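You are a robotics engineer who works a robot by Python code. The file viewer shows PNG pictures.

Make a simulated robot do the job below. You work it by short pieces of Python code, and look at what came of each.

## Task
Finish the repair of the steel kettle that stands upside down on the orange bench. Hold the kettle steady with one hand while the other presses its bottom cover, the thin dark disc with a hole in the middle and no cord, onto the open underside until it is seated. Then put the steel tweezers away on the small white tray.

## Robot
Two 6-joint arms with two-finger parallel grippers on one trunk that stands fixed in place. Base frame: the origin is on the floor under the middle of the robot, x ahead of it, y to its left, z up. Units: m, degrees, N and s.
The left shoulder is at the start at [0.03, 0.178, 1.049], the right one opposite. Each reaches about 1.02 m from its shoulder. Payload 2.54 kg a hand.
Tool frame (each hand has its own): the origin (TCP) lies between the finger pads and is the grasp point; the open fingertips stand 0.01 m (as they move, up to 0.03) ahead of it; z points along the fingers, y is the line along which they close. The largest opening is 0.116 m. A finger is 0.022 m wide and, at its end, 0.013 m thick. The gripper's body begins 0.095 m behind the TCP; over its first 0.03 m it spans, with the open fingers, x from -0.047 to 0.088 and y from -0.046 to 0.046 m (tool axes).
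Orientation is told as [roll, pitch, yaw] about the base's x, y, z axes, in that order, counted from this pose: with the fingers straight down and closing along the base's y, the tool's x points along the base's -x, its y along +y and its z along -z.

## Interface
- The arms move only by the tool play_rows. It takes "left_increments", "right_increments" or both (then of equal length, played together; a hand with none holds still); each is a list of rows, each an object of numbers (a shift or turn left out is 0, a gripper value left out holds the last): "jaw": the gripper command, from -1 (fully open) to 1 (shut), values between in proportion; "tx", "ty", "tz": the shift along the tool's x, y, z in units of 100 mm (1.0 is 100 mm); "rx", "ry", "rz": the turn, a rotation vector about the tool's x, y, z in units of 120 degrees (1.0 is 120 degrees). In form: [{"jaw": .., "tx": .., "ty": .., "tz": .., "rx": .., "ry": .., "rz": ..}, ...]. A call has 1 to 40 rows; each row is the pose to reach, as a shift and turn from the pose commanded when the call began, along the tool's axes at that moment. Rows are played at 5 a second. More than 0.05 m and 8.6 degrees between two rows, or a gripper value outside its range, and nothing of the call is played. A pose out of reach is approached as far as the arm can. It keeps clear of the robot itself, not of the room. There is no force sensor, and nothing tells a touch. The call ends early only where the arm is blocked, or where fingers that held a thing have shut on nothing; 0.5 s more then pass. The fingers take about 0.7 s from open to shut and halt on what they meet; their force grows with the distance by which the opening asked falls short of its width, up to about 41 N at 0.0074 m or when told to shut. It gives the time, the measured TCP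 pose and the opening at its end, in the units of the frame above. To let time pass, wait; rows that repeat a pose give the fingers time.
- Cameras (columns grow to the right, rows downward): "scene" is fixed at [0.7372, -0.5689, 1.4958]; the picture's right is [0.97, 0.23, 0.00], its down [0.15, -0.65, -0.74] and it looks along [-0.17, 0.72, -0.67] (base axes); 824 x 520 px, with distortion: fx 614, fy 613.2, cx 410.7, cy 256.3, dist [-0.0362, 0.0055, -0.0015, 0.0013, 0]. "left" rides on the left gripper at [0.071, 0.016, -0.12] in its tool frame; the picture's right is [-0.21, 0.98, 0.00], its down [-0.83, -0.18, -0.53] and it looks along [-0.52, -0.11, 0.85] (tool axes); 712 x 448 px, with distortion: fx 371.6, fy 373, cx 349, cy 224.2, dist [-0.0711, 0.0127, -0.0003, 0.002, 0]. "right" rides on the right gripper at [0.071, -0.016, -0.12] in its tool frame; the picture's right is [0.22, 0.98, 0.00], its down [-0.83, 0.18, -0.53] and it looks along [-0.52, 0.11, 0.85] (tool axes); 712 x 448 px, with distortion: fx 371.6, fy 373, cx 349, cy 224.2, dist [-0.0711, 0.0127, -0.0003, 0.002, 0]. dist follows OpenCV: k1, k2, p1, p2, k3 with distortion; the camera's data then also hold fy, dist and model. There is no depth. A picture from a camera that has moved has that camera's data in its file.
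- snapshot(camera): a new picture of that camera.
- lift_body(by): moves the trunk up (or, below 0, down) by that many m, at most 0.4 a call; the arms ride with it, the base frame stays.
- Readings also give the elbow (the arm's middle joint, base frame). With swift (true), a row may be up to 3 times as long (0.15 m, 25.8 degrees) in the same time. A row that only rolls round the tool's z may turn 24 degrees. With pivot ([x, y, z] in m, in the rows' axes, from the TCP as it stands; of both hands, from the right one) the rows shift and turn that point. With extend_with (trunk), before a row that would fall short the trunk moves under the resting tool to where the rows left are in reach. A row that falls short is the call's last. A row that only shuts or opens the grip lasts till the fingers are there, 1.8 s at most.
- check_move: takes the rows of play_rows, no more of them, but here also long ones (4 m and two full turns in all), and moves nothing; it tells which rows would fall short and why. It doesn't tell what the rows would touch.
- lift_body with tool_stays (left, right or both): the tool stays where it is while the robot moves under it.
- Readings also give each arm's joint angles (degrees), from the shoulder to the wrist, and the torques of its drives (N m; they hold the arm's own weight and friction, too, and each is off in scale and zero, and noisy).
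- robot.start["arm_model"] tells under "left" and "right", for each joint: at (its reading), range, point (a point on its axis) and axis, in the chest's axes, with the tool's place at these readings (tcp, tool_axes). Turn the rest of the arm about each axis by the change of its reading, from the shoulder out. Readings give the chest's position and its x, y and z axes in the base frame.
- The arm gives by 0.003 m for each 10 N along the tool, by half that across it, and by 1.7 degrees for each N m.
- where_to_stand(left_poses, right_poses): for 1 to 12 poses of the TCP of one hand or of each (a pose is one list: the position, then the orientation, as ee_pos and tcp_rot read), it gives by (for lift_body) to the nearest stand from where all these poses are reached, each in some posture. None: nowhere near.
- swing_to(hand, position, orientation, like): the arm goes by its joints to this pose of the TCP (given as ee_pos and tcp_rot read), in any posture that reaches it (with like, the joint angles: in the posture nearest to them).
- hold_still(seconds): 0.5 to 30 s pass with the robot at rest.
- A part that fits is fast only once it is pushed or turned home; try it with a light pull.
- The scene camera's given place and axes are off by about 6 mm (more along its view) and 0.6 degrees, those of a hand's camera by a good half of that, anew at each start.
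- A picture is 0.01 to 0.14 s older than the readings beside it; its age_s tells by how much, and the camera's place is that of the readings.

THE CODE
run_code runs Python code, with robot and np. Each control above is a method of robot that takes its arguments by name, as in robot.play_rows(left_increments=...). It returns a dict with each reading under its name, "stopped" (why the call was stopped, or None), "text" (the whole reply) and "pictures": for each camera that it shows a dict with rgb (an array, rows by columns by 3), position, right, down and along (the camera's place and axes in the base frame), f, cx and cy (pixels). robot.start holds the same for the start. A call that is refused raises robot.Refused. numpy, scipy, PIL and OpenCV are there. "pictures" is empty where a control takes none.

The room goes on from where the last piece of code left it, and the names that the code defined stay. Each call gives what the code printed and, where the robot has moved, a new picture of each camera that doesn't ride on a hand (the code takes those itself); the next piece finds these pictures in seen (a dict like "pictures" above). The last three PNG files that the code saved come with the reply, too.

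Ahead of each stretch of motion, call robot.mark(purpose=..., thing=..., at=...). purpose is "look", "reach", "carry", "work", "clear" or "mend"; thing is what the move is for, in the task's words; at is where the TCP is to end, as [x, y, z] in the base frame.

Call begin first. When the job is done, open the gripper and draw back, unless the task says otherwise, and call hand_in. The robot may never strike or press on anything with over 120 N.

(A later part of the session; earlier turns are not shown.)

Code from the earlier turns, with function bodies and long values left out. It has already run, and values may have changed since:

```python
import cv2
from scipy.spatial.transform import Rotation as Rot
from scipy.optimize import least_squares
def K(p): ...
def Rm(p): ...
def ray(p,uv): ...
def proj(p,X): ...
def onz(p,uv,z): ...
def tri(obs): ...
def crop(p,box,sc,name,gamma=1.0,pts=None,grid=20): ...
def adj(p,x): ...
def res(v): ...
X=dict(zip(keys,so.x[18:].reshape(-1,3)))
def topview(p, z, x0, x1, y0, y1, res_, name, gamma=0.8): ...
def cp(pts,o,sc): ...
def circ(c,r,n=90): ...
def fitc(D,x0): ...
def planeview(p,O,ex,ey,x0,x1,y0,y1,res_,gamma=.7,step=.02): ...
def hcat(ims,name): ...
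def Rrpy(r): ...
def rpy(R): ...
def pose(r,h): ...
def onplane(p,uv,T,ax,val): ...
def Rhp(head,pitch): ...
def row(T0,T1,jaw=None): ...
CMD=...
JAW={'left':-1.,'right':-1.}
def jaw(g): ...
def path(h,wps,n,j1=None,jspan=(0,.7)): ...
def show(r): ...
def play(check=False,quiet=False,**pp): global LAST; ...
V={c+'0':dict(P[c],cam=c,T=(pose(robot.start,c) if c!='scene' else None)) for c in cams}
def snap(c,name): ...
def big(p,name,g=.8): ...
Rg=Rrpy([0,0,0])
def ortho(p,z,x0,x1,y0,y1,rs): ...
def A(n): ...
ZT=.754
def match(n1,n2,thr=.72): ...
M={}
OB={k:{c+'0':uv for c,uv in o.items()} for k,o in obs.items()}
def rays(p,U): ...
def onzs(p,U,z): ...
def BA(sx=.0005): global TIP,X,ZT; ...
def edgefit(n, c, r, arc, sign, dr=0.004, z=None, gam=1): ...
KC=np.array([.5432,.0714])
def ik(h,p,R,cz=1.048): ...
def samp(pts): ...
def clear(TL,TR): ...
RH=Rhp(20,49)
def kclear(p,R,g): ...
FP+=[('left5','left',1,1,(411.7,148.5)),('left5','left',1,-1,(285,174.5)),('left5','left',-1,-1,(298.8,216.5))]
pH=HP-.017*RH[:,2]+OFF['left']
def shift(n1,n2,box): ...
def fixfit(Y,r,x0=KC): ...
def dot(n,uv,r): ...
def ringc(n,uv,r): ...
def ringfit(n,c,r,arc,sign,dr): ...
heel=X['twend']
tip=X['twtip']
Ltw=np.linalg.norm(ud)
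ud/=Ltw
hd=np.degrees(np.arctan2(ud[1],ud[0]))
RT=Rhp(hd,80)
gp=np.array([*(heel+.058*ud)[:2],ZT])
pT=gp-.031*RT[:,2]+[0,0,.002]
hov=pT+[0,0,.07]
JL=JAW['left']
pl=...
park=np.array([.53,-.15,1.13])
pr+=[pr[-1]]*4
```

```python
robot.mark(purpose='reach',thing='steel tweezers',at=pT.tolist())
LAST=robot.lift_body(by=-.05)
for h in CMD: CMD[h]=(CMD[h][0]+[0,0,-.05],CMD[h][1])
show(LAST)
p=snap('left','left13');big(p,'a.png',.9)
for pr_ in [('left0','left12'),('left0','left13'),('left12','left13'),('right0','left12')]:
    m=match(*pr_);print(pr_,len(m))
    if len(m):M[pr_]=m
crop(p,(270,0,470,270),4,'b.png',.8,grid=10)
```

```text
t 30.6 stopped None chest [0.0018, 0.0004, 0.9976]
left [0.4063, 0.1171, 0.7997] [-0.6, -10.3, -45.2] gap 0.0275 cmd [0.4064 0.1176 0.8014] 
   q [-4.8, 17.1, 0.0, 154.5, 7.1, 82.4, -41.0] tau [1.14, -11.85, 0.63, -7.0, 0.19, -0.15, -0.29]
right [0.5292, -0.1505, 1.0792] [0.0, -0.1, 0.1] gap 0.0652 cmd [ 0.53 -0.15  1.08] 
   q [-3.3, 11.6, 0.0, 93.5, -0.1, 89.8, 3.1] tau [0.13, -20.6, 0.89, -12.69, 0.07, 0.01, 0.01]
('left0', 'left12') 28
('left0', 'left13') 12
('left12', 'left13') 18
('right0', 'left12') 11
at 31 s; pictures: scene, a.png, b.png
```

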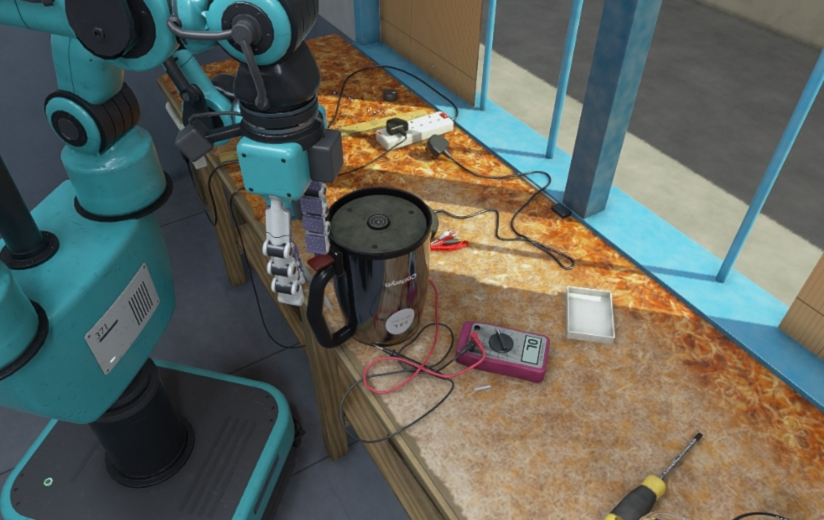

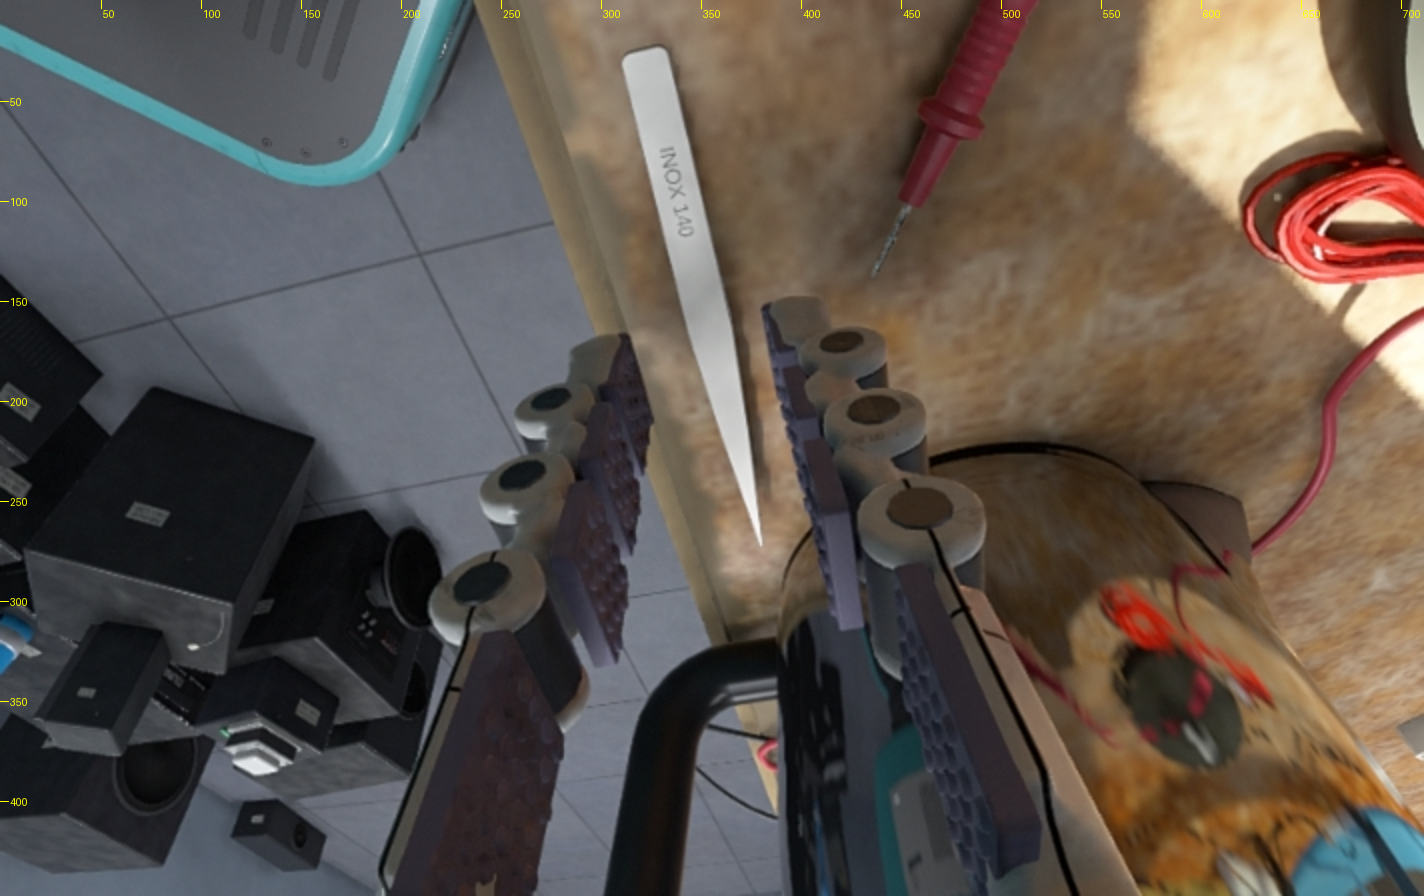

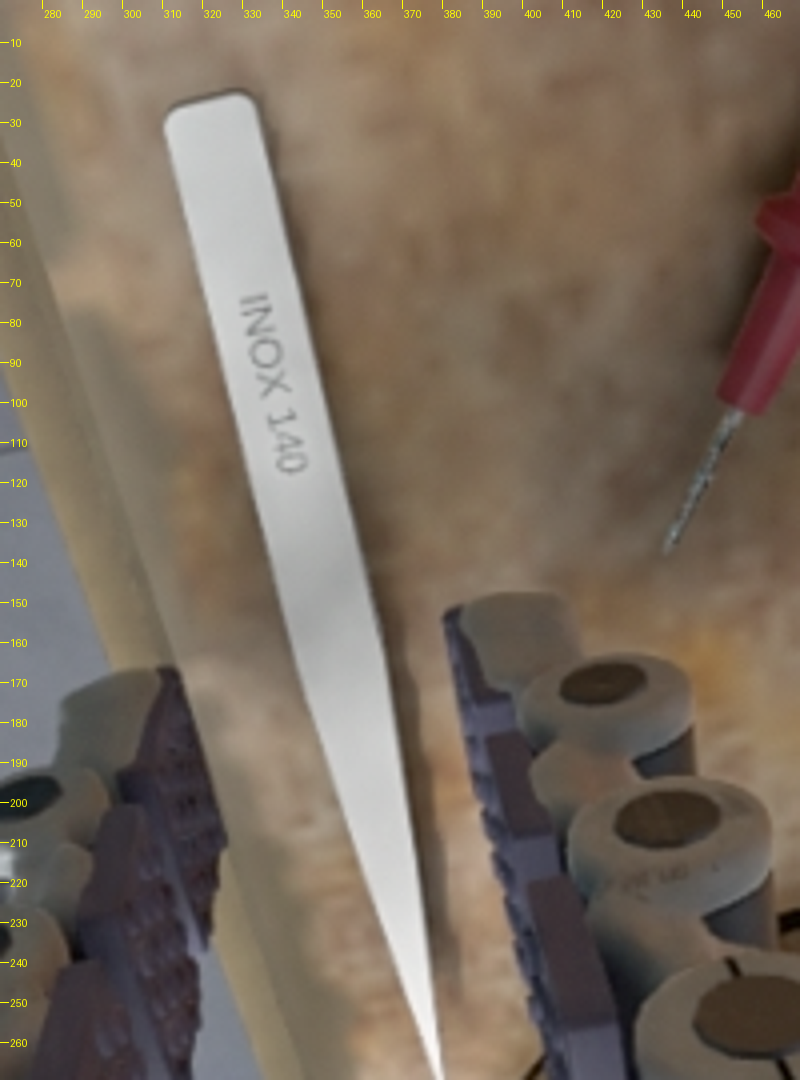

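```python
OB['twtip'].update(left12=(372.7,216.5),left13=(380.5,272.5));OB['twend'].update(left13=(320.8,24.6));OB['probe'].update(left12=(416,92.3),left13=(435.6,137.8))
FP+=[('left13','left',1,1,(380.2,152)),('left13','left',1,-1,(314,166.3)),('left13','left',-1,-1,(326,209))]
BA();print({k:X[k] for k in['twtip','twend','probe','t1','t2','t3','t4','conn']})
T=pose(LAST,'left')
for uv in [(310.3,31),(333,26),(341.5,156),(363.5,152),(347,176),(367,172)]:
    x=onz(A('left13'),uv,ZT+.004);print(x,T[1].T@(x-T[0]),np.linalg.norm((x-X['twend'])[:2]))
```

```text
cost 433.7112121190853 
 [[ 0.002   0.0009  0.0026  0.0078 -0.0012  0.0047]
 [-0.0034 -0.0021  0.0057  0.004  -0.0064  0.0005]
 [-0.0003  0.0013  0.0052  0.0061  0.001   0.0011]] 
 ['left0', 'left12', 'left13', 'left5', 'right0', 'right1', 'right2', 'right5'] 
 [[ 0.      0.0001 -0.      0.0001 -0.0012  0.001 ]
 [ 0.0006  0.0005  0.0001  0.0004 -0.     -0.0006]
 [ 0.0001 -0.0001 -0.     -0.0007 -0.0004  0.0006]
 [-0.0005  0.0002  0.      0.0009  0.001  -0.0006]
 [ 0.0012  0.0001  0.0001  0.0004 -0.0007  0.0005]
 [-0.0002 -0.0006 -0.0002 -0.0005  0.0001  0.0002]
 [ 0.0001  0.      0.0013 -0.0005  0.0004  0.0001]
 [ 0.0001 -0.0008 -0.0005  0.0001 -0.0003 -0.0013]] 
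ZT 0.7484890819787625 w 0.010632135746735842 xo 0.00044692497110075826 yo 0.0003707961908811245 {0.028: np.float64(0.029651077497686036), 0.054: np.float64(0.03152022895420577), 0.065: np.float64(0.025849180849280843), 0.116: np.float64(0.010780973074183483)} sd (np.float64(0.0010728642475954272), np.float64(0.00013014003091206064), np.float64(0.0005344751475516808), np.float64(0.0002484387793776936), array([0.0015, 0.0015, 0.0014, 0.0013]))
fp res [ 0.7  0.2  0.4  2.8  0.1  0.7 -0.1  0.2 -0.8 -0.  -0.3 -0.5 -1.9 -1.
 -1.  -0.4  0.5 -1.   0.   0.3 -1.8 -0.6 -1.8  0.2 -0.5  0.  -0.  -0.3
 -0.5  0.4 -0.1  0.1 -0.1 -0.3  2.5  0.2  2.2 -0.2  2.4  0.1]
{'twtip': array([0.4644, 0.0589, 0.7576]), 'twend': array([0.3683, 0.1555, 0.7506]), 'probe': array([0.4339, 0.1434, 0.755 ]), 't1': array([0.8359, 0.0953, 0.7638]), 't2': array([0.9056, 0.0999, 0.7642]), 't3': array([0.8308, 0.196 , 0.7631]), 't4': array([0.9003, 0.199 , 0.7635]), 'conn': array([0.5424, 0.0716, 0.9468])}
[0.3659 0.152  0.7525] [ 0.0608 -0.0037  0.037 ] 0.0042523995118874175
[0.3721 0.1579 0.7525] [0.0606 0.0048 0.0369] 0.004475174112994068
[0.4043 0.1124 0.7525] [ 0.0065 -0.0043  0.0468] 0.05615939415680034
[0.4118 0.1194 0.7525] [0.0063 0.006  0.0468] 0.05647195976684472
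[0.4125 0.1042 0.7525] [-0.0048 -0.0042  0.0489] 0.06766194859530927
[0.4194 0.1112 0.7525] [-0.0048  0.0056  0.0488] 0.06765957343280869
at 31 s; pictures: none, as the robot has not moved
```

```python
CMD['left']=(CMD['left'][0],pose(LAST,'left')[1])   # the command was re-based at the earlier stop
g=CMD['left'][0]+.0015*RT[:,1]+[0,0,-.0186]
robot.mark(purpose='reach',thing='steel tweezers',at=g.tolist())
play(left=path('left',[(g,RT)],4,jaw(.022))+[(g,RT,jaw(.017)),(g,RT,jaw(.003))])
p=snap('left','left14');big(p,'a.png',.8)
```

```text
t 33.1 stopped None chest [0.0018, 0.0004, 0.9975]
left [0.4084, 0.1195, 0.7818] [0.0, -9.9, -45.4] gap 0.0105 cmd [0.4075 0.1187 0.7828] 
   q [-4.9, 21.2, 0.0, 158.8, 6.5, 82.3, -40.8] tau [0.19, -13.1, 1.07, -6.49, 0.05, -0.08, -0.24]
right [0.5292, -0.1505, 1.079] [0.0, -0.1, 0.1] gap 0.0652 cmd [ 0.53 -0.15  1.08] 
   q [-3.3, 11.6, 0.0, 93.5, -0.1, 89.8, 3.1] tau [-0.45, -21.04, 0.89, -13.14, 0.03, 0.01, 0.03]
at 33 s; pictures: scene, a.png
```

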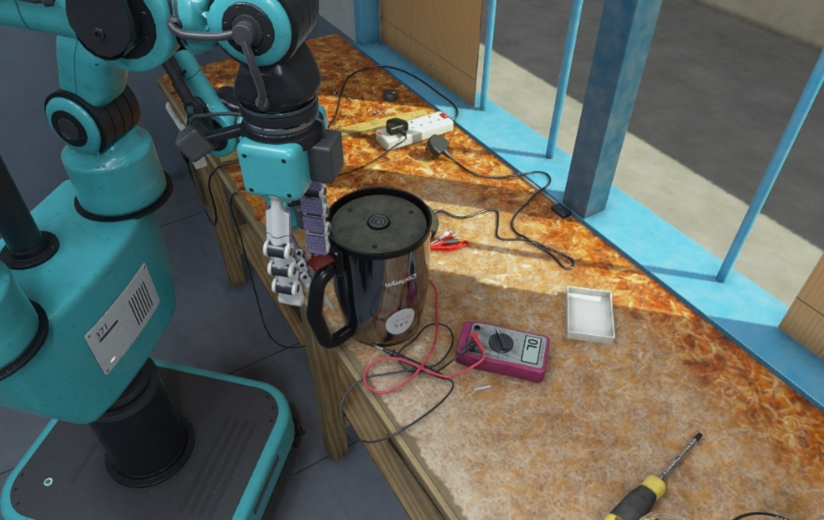

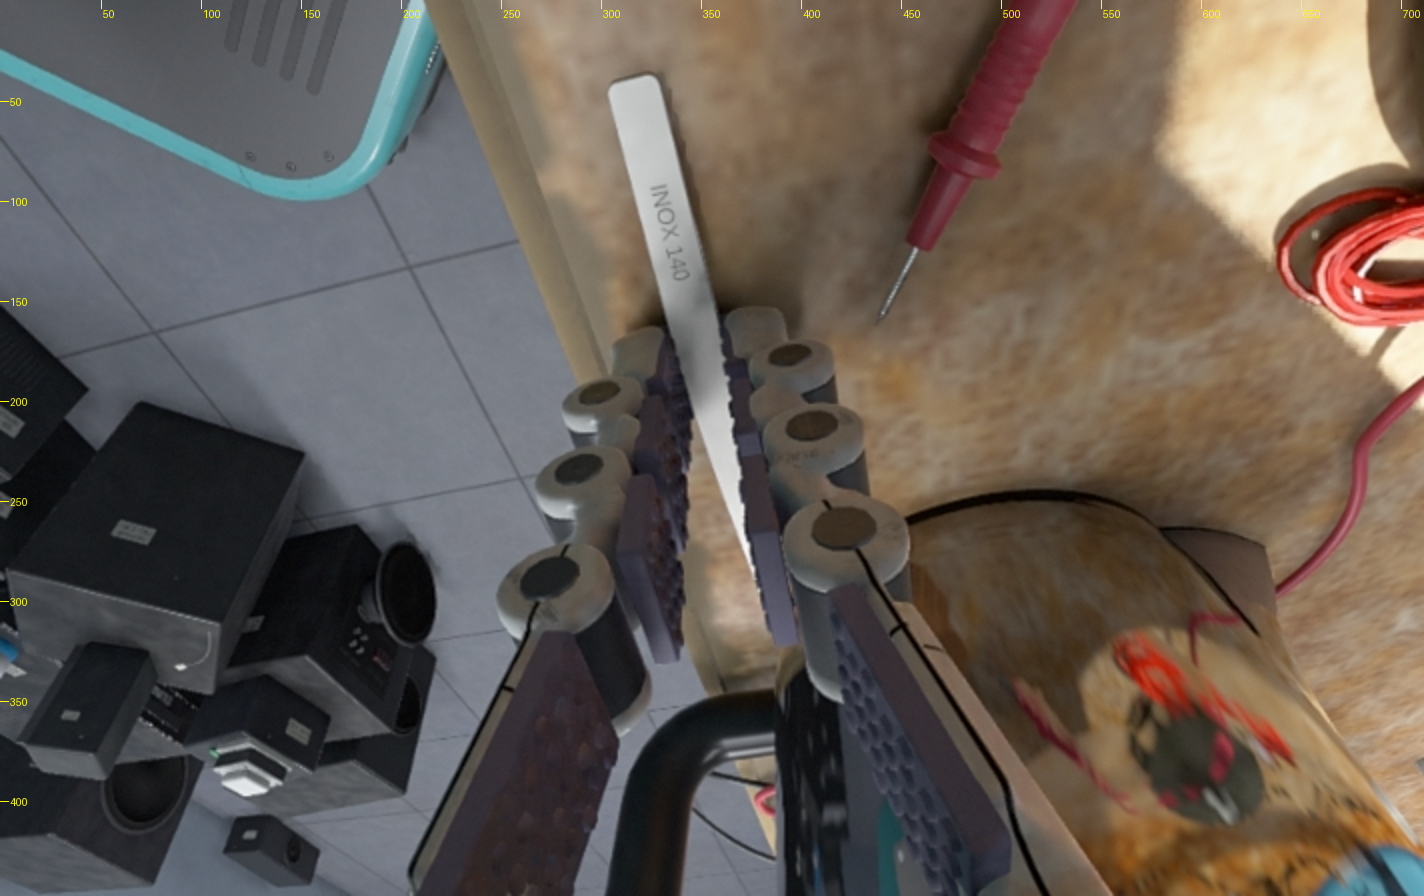

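```python
Tp=pose(LAST,'left')
heelW=onz(A('left14'),(315.5,38.5),ZT+.002);heelW[2]=ZT
RW=Rot.from_euler('z',-45.3,degrees=True).as_matrix()
rel=(RW.T@(Tp[0]-heelW),RW.T@Tp[1]);print(heelW,rel[0])
TC=np.mean([X[k] for k in('t1','t2','t3','t4')],0);Rt=Rot.from_euler('z',3.05,degrees=True).as_matrix()
def placeT(heading,tilt,roll,uv=(-.024,.040),dz=.0045):
    R=Rot.from_euler('ZYX',[heading,-tilt,roll],degrees=True).as_matrix();h=TC+Rt@[*uv,0];h[2]=ZT+dz
    return h+R@rel[0],R@rel[1]
for roll in(0,5,8,12,16):
    Tq=placeT(-56,7.5,roll);print(roll,Tq[0],rpy(Tq[1]),ik('left',*Tq,.997)[1:]);play(check=True,left=[(Tq[0]+[-.02,.0,.05],Tq[1],None),(*Tq,None)])
g=CMD['left'][0]+[-.012,.017,.04]
robot.mark(purpose='carry',thing='steel tweezers',at=placeT(-56,7.5,10)[0].tolist())
play(left=path('left',[(g,RT)],4))
p=snap('left','left15');big(p,'a.png',.8)
```

```text
[0.3697 0.1582 0.7485] [0.0547 0.0002 0.0333]
0 [0.8702 0.145  0.7932] [  0.0137 -17.4    -56.1032] (array([ 1.992 , 87.5458, 87.5458, 80.8948]), np.float64(0.6993721173379688))
left hand would fall short: row 2 (row 2: joint 2 at its end (1 is at the shoulder); short by 0.054 m and 0.0 degrees; no clear posture reaches the last pose from here; it does with the tool turned by [16.0, -24.0, 9.0] degrees about the base axes; with extend_with the robot looks for a place from which the rows are in reach)
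5 [0.8678 0.1433 0.7931] [  5.2078 -17.3521 -57.0024] (array([ 1.0499, 85.1009, 90.2196, 76.4565]), np.float64(0.679222889171226))
every row is in reach
8 [0.8663 0.1424 0.7929] [  8.3227 -17.2862 -57.5382] (array([ 0.456 , 77.0548, 99.1404, 73.8248]), np.float64(0.667331481149544))
every row is in reach
12 [0.8645 0.141  0.7925] [ 12.4724 -17.1552 -58.2449] (array([ -0.3672,  72.0171, 105.1086,  70.3639]), np.float64(0.6517927444482713))
every row is in reach
16 [0.8626 0.1397 0.7919] [ 16.6166 -16.9758 -58.9392] (array([ -1.2232,  68.5534, 109.6516,  66.9713]), np.float64(0.636710169452443))
every row is in reach
t 34.4 stopped None chest [0.0017, 0.0004, 0.9975]
left [0.3947, 0.1343, 0.8208] [0.0, -9.9, -45.4] gap 0.0105 cmd [0.3955 0.1357 0.8228] 
   q [-2.2, 11.3, 0.0, 149.9, 6.9, 82.6, -43.6] tau [1.15, -11.37, 0.83, -8.14, 0.08, -0.08, -0.31]
right [0.5293, -0.1505, 1.0788] [0.0, -0.1, 0.1] gap 0.0652 cmd [ 0.53 -0.15  1.08] 
   q [-3.3, 11.6, 0.0, 93.5, -0.1, 89.8, 3.1] tau [-0.67, -21.25, 0.84, -13.22, 0.06, -0.06, 0.04]
at 34 s; pictures: scene, a.png
```

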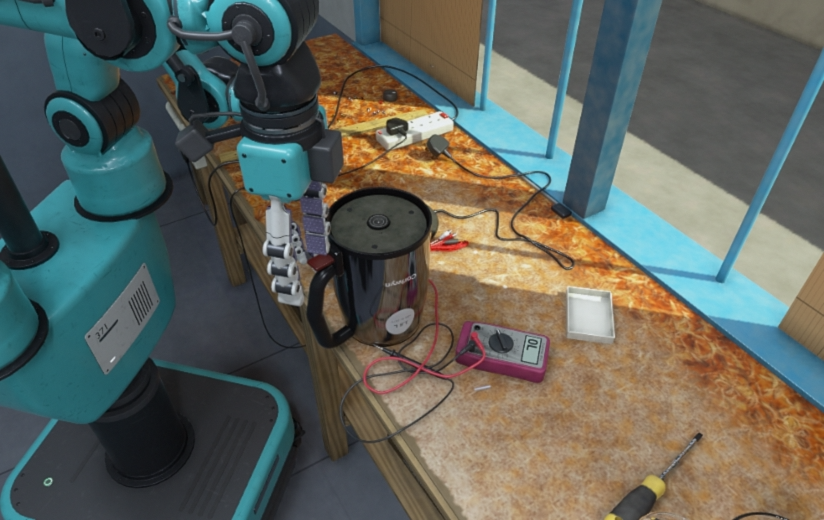

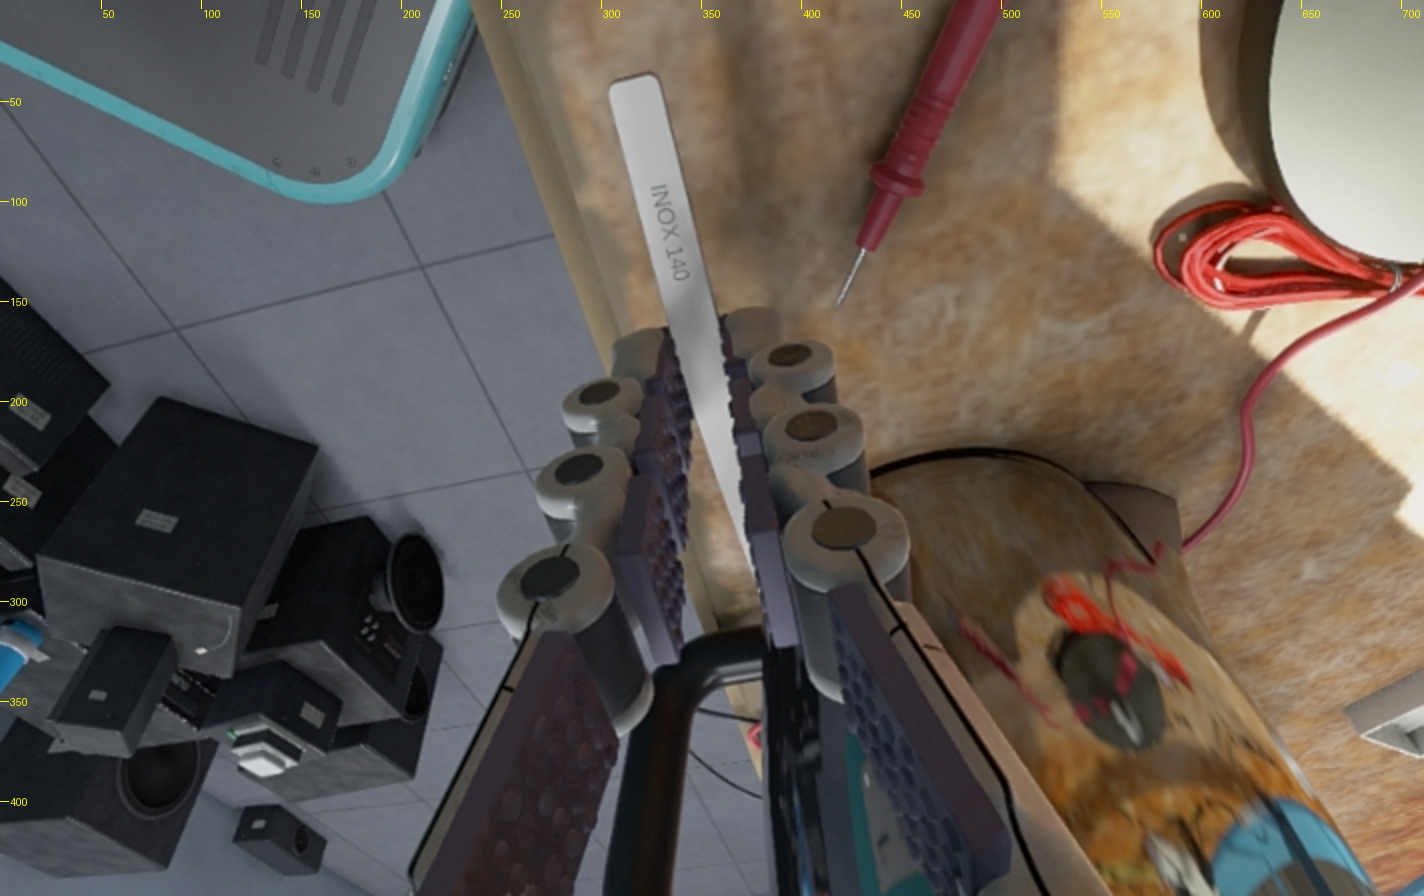

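```python
Tq=placeT(-56,8,11)
def mixR(a,b,s):return a@Rot.from_rotvec(s*Rot.from_matrix(a.T@b).as_rotvec()).as_matrix()
hv=Tq[0]+[-.003,0,.032]
pl=path('left',[([.43,.21,.865],mixR(RT,Tq[1],.1)),([.56,.255,.89],mixR(RT,Tq[1],.4)),([.73,.21,.885],mixR(RT,Tq[1],.8)),([.835,.155,.85],Tq[1]),(hv,Tq[1])],20)
for a in pl:
    ia=ik('left',*a[:2],.997);tp=a[0]+a[1]@(rel[1].T@([.136,0,0]-rel[0]))
    print(a[0].round(3),ia[1].round(),round(ia[2],3),kclear(a[0],a[1],.01)[0],'tip %.3f'%(np.linalg.norm(tp[:2]-KC)-.076),'F',ia[0][2].round(2))
r=robot.check_move(left_increments=[row(CMD['left'],a[:2]) for a in pl]);print(r['text'])
if r['text'].startswith('every'):
    robot.mark(purpose='carry',thing='steel tweezers',at=Tq[0].tolist())
    play(left=pl)
    p=snap('left','left16');snap('scene','scene16')
    T=pose(LAST,'left');tw=[T[0]+T[1]@(rel[1].T@(np.array(q)-rel[0])) for q in([0,0,.002],[.136,0,0],[.136,0,.009])]
    crop(p,(0,0,712,448),2,'a.png',1,pts=proj(A('left16'),[X[k] for k in('t1','t2','t3','t4')]+tw),grid=50)
    crop(V['scene16'],(520,230,660,370),8,'b.png',1,pts=proj(A('scene16'),tw),grid=10)
```

```text
[0.396 0.14  0.825] [ -1.  10. 148.  83.] 0.245 0.044 tip 0.014 F [0.27 0.17 1.07]
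[0.4   0.154 0.833] [  1.   9. 146.  83.] 0.25 0.051 tip 0.014 F [0.27 0.18 1.07]
[0.407 0.176 0.846] [  5.   8. 143.  83.] 0.261 0.063 tip 0.016 F [0.28 0.2  1.09]
[0.422 0.201 0.86 ] [  9.   8. 139.  83.] 0.281 0.077 tip 0.020 F [0.29 0.22 1.1 ]
[0.444 0.22  0.871] [ 11.   9. 136.  83.] 0.305 0.073 tip 0.023 F [0.31 0.23 1.11]
[0.477 0.237 0.88 ] [ 12.  13. 133.  82.] 0.338 0.067 tip 0.030 F [0.34 0.25 1.12]
[0.517 0.249 0.887] [ 13.  17. 130.  81.] 0.375 0.064 tip 0.045 F [0.37 0.26 1.13]
[0.556 0.255 0.89 ] [ 13.  21. 127.  80.] 0.409 0.063 tip 0.064 F [0.41 0.26 1.13]
[0.593 0.252 0.89 ] [ 12.  26. 125.  79.] 0.438 0.062 tip 0.083 F [0.44 0.26 1.13]
[0.63  0.244 0.889] [ 10.  30. 123.  78.] 0.467 0.065 tip 0.104 F [0.47 0.26 1.12]
[0.668 0.233 0.888] [  9.  34. 121.  76.] 0.496 0.073 tip 0.128 F [0.51 0.25 1.12]
[0.705 0.219 0.886] [  7.  39. 118.  75.] 0.525 0.087 tip 0.155 F [0.54 0.24 1.12]
[0.739 0.206 0.884] [  6.  44. 115.  74.] 0.553 0.106 tip 0.183 F [0.57 0.23 1.12]
[0.773 0.19  0.877] [  4.  49. 112.  73.] 0.579 0.127 tip 0.212 F [0.6  0.22 1.11]
[0.803 0.173 0.866] [  3.  54. 109.  72.] 0.603 0.138 tip 0.239 F [0.62 0.2  1.1 ]
[0.826 0.16  0.855] [  1.  59. 107.  71.] 0.622 0.144 tip 0.260 F [0.65 0.19 1.08]
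[0.843 0.151 0.845] [  1.  63. 105.  71.] 0.636 0.15 tip 0.276 F [0.66 0.19 1.07]
[0.853 0.146 0.834] [  0.  67. 103.  71.] 0.646 0.155 tip 0.287 F [0.67 0.18 1.06]
[0.86  0.143 0.827] [  0.  69. 102.  71.] 0.651 0.158 tip 0.293 F [0.68 0.18 1.06]
[0.862 0.142 0.825] [ -0.  70. 102.  71.] 0.653 0.159 tip 0.295 F [0.68 0.18 1.05]
every row is in reach
t 38.8 stopped None chest [0.0047, 0.0001, 0.9992]
left [0.8622, 0.1416, 0.8246] [11.6, -17.7, -58.1] gap 0.0105 cmd [0.8617 0.1417 0.825 ] 
   q [0.0, 68.3, 0.0, 103.0, 8.9, 70.6, -57.7] tau [0.4, -30.91, 0.73, -13.15, 0.29, -0.63, -0.23]
right [0.5291, -0.1504, 1.079] [0.0, -0.2, 0.1] gap 0.0652 cmd [ 0.53 -0.15  1.08] 
   q [-3.3, 11.3, 0.0, 93.4, -0.1, 89.7, 3.1] tau [-0.31, -20.37, 0.64, -13.15, 0.1, 0.05, 0.07]
at 39 s; pictures: scene, a.png, b.png
```

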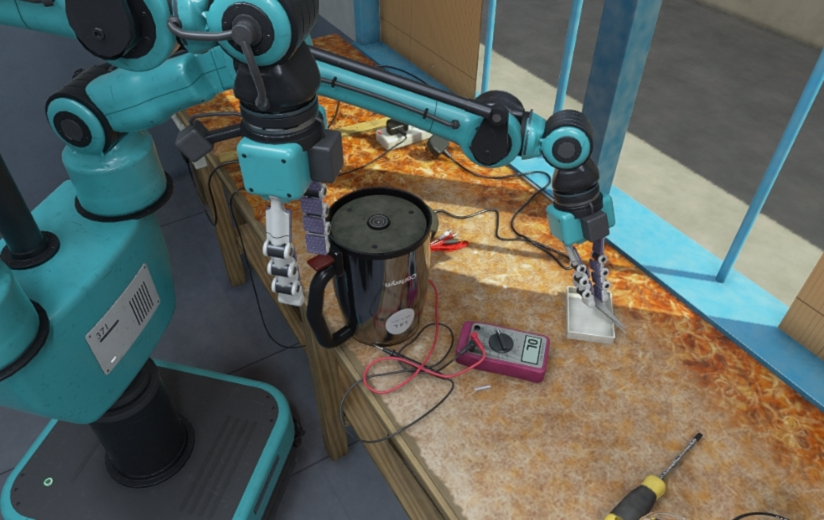

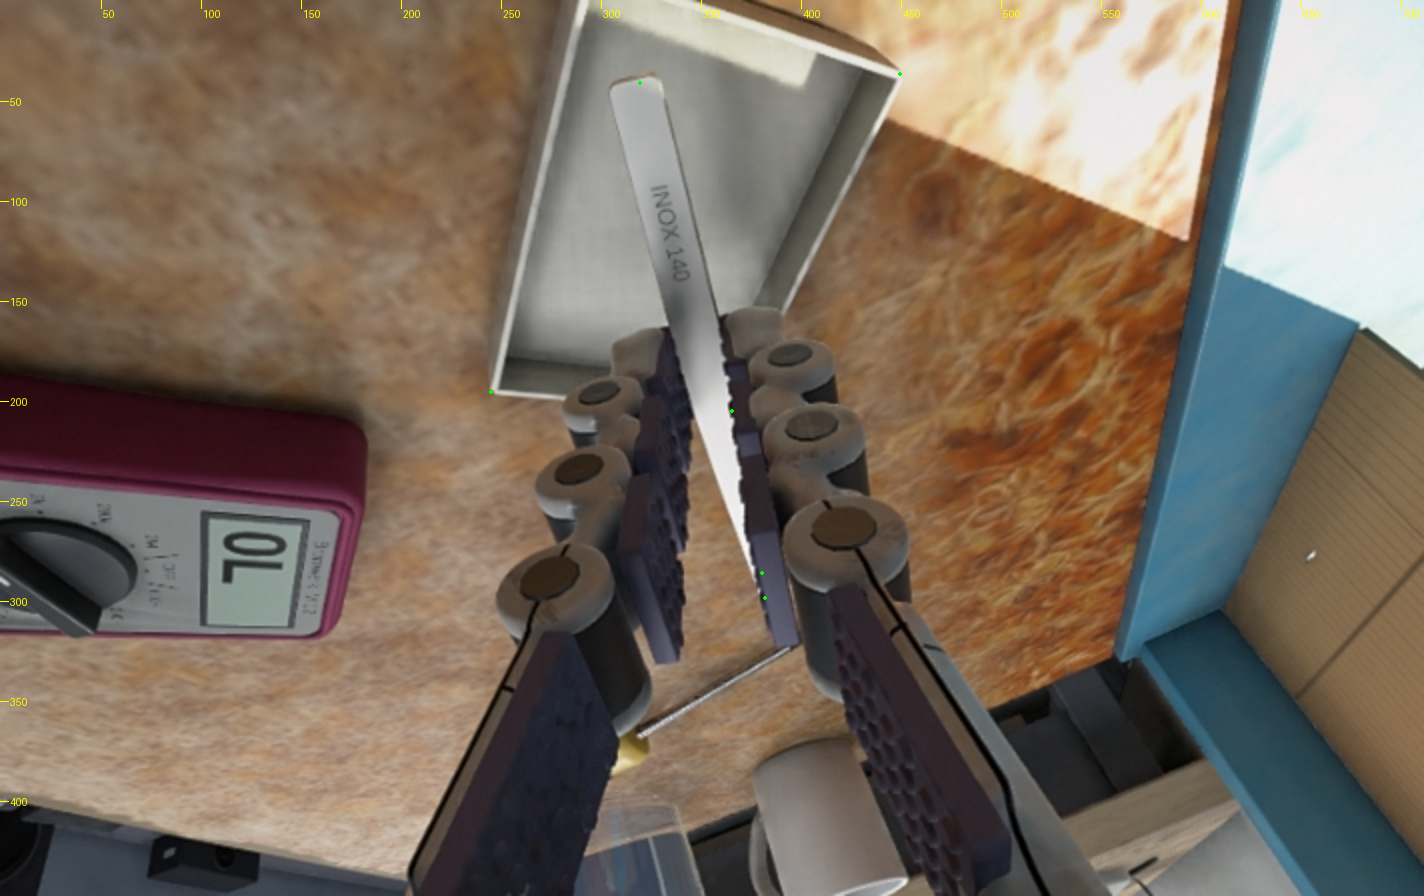

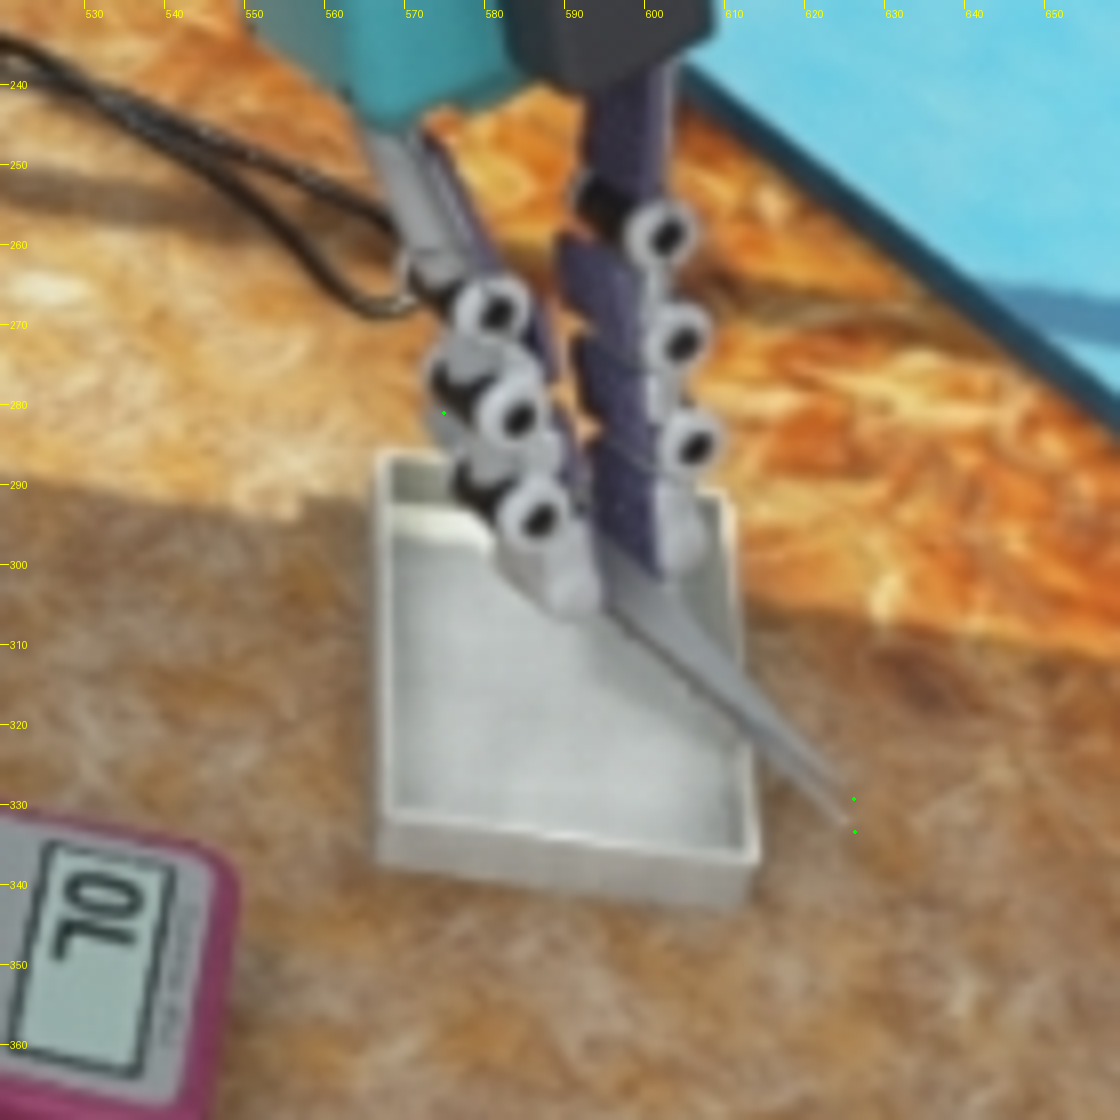

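```python
Tq=placeT(-58,7.5,11,uv=(-.024,.041),dz=.003)
pl=path('left',[Tq],5);pl+=[(*Tq,None),(*Tq,jaw(.021))]
r=robot.check_move(left_increments=[row(CMD['left'],a[:2]) for a in pl]);print(r['text'])
if r['text'].startswith('every'):
    robot.mark(purpose='carry',thing='steel tweezers',at=Tq[0].tolist())
    play(left=pl)
    big(snap('left','left17'),'a.png',1);snap('scene','scene17')
    crop(V['scene17'],(520,230,660,370),8,'b.png',1,grid=10)
```

```text
every row is in reach
t 40.6 stopped None chest [0.0045, 0.0, 0.9992]
left [0.8622, 0.1405, 0.7893] [11.6, -17.2, -59.9] gap 0.0211 cmd [0.8633 0.1416 0.7911] 
   q [0.0, 71.7, 0.0, 105.6, 9.1, 71.2, -59.7] tau [0.96, -32.01, 1.09, -12.85, 0.22, -0.54, -0.26]
right [0.5291, -0.1504, 1.079] [0.0, -0.1, 0.1] gap 0.0652 cmd [ 0.53 -0.15  1.08] 
   q [-3.3, 11.3, 0.0, 93.4, -0.1, 89.8, 3.1] tau [-0.31, -21.04, 0.77, -13.13, 0.0, -0.07, 0.0]
at 41 s; pictures: scene, a.png, b.png
```

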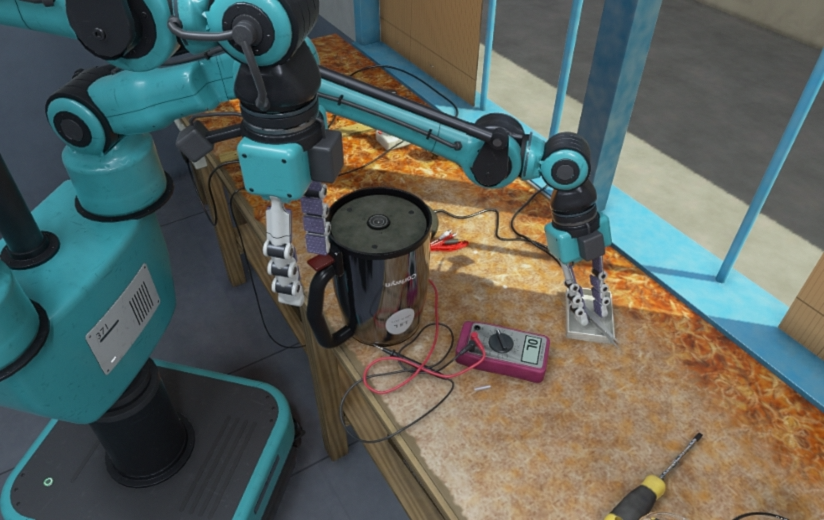

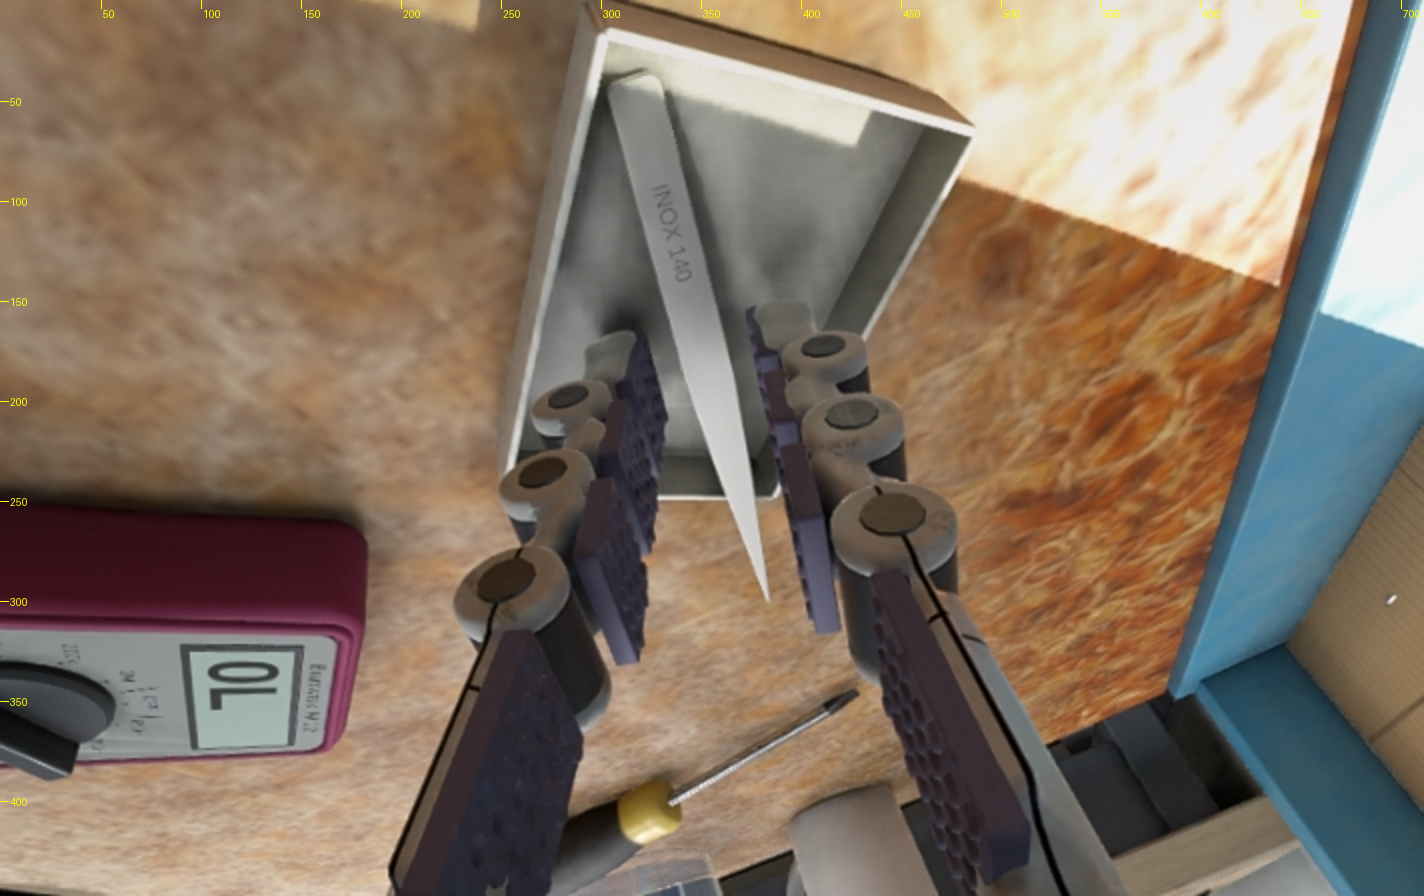

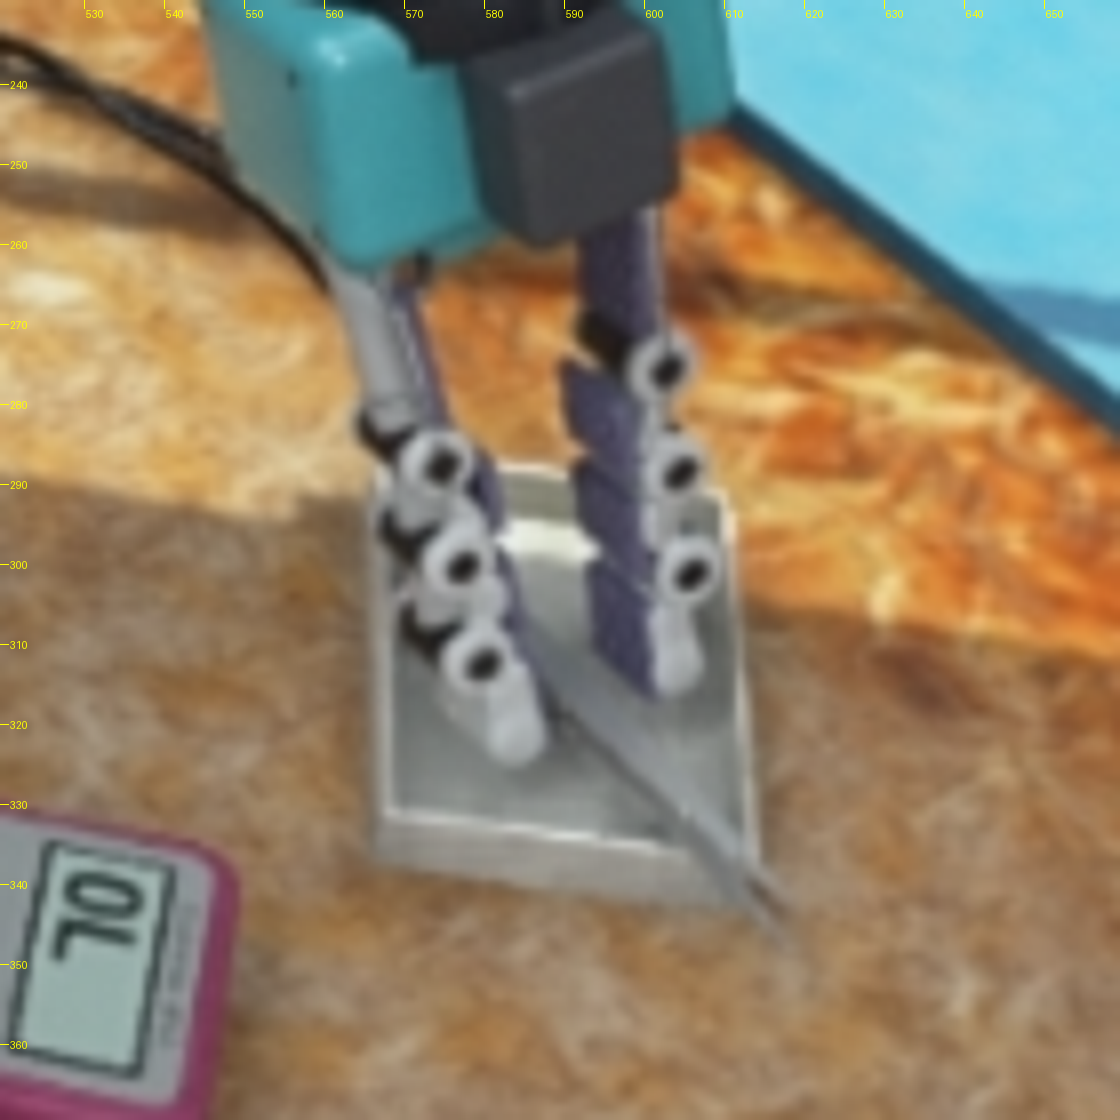

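```python
end=np.array([.73,.2,.98])
pl=path('left',[(Tq[0]-.05*Tq[1][:,2],Tq[1]),(end,Tq[1])],10,-1,(.3,.9))
robot.mark(purpose='clear',thing='steel tweezers',at=end.tolist())
play(left=pl)
big(snap('left','left18'),'a.png',1);snap('scene','scene18');big(snap('right','right18'),'c.png',.7)
for nm,b in dict(lever=(312,250,340,272),logo=(382,270,418,290),meter=(460,320,550,380),tray=(562,325,585,342)).items():print(nm,shift('scene0','scene18',b))
for k in('10','12','18'):print(dot('scene'+k,(411,212.4),5),dot('scene'+k,(349,209.2),5))
crop(V['scene18'],(290,170,660,400),4,'b.png',.8,grid=0)
```

```text
t 43.0 stopped None chest [0.0029, -0.0003, 0.9976]
left [0.7292, 0.2001, 0.9786] [11.3, -17.3, -59.9] gap 0.1161 cmd [0.73 0.2  0.98] 
   q [5.4, 35.1, 0.0, 103.8, 11.0, 72.3, -65.3] tau [0.89, -23.57, 0.69, -13.24, 0.22, -0.4, -0.24]
right [0.5291, -0.1502, 1.079] [0.0, -0.1, 0.1] gap 0.0652 cmd [ 0.53 -0.15  1.08] 
   q [-3.3, 11.4, 0.0, 93.5, -0.1, 89.8, 3.1] tau [-0.24, -21.05, 1.0, -13.1, -0.04, -0.16, 0.03]
lever (array([0.4957, 1.2397]), 0.889)
logo (array([0.4191, 0.1119]), 0.989)
meter (array([0.0125, 0.0042]), 0.999)
tray (array([-0.1749, -0.2301]), 0.988)
[410.7504 211.9947] [349.1411 209.3276]
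[410.8263 211.8834] [349.2235 209.4963]
[410.8391 211.8636] [349.1868 209.4725]
at 43 s; pictures: scene, a.png, c.png, b.png
```

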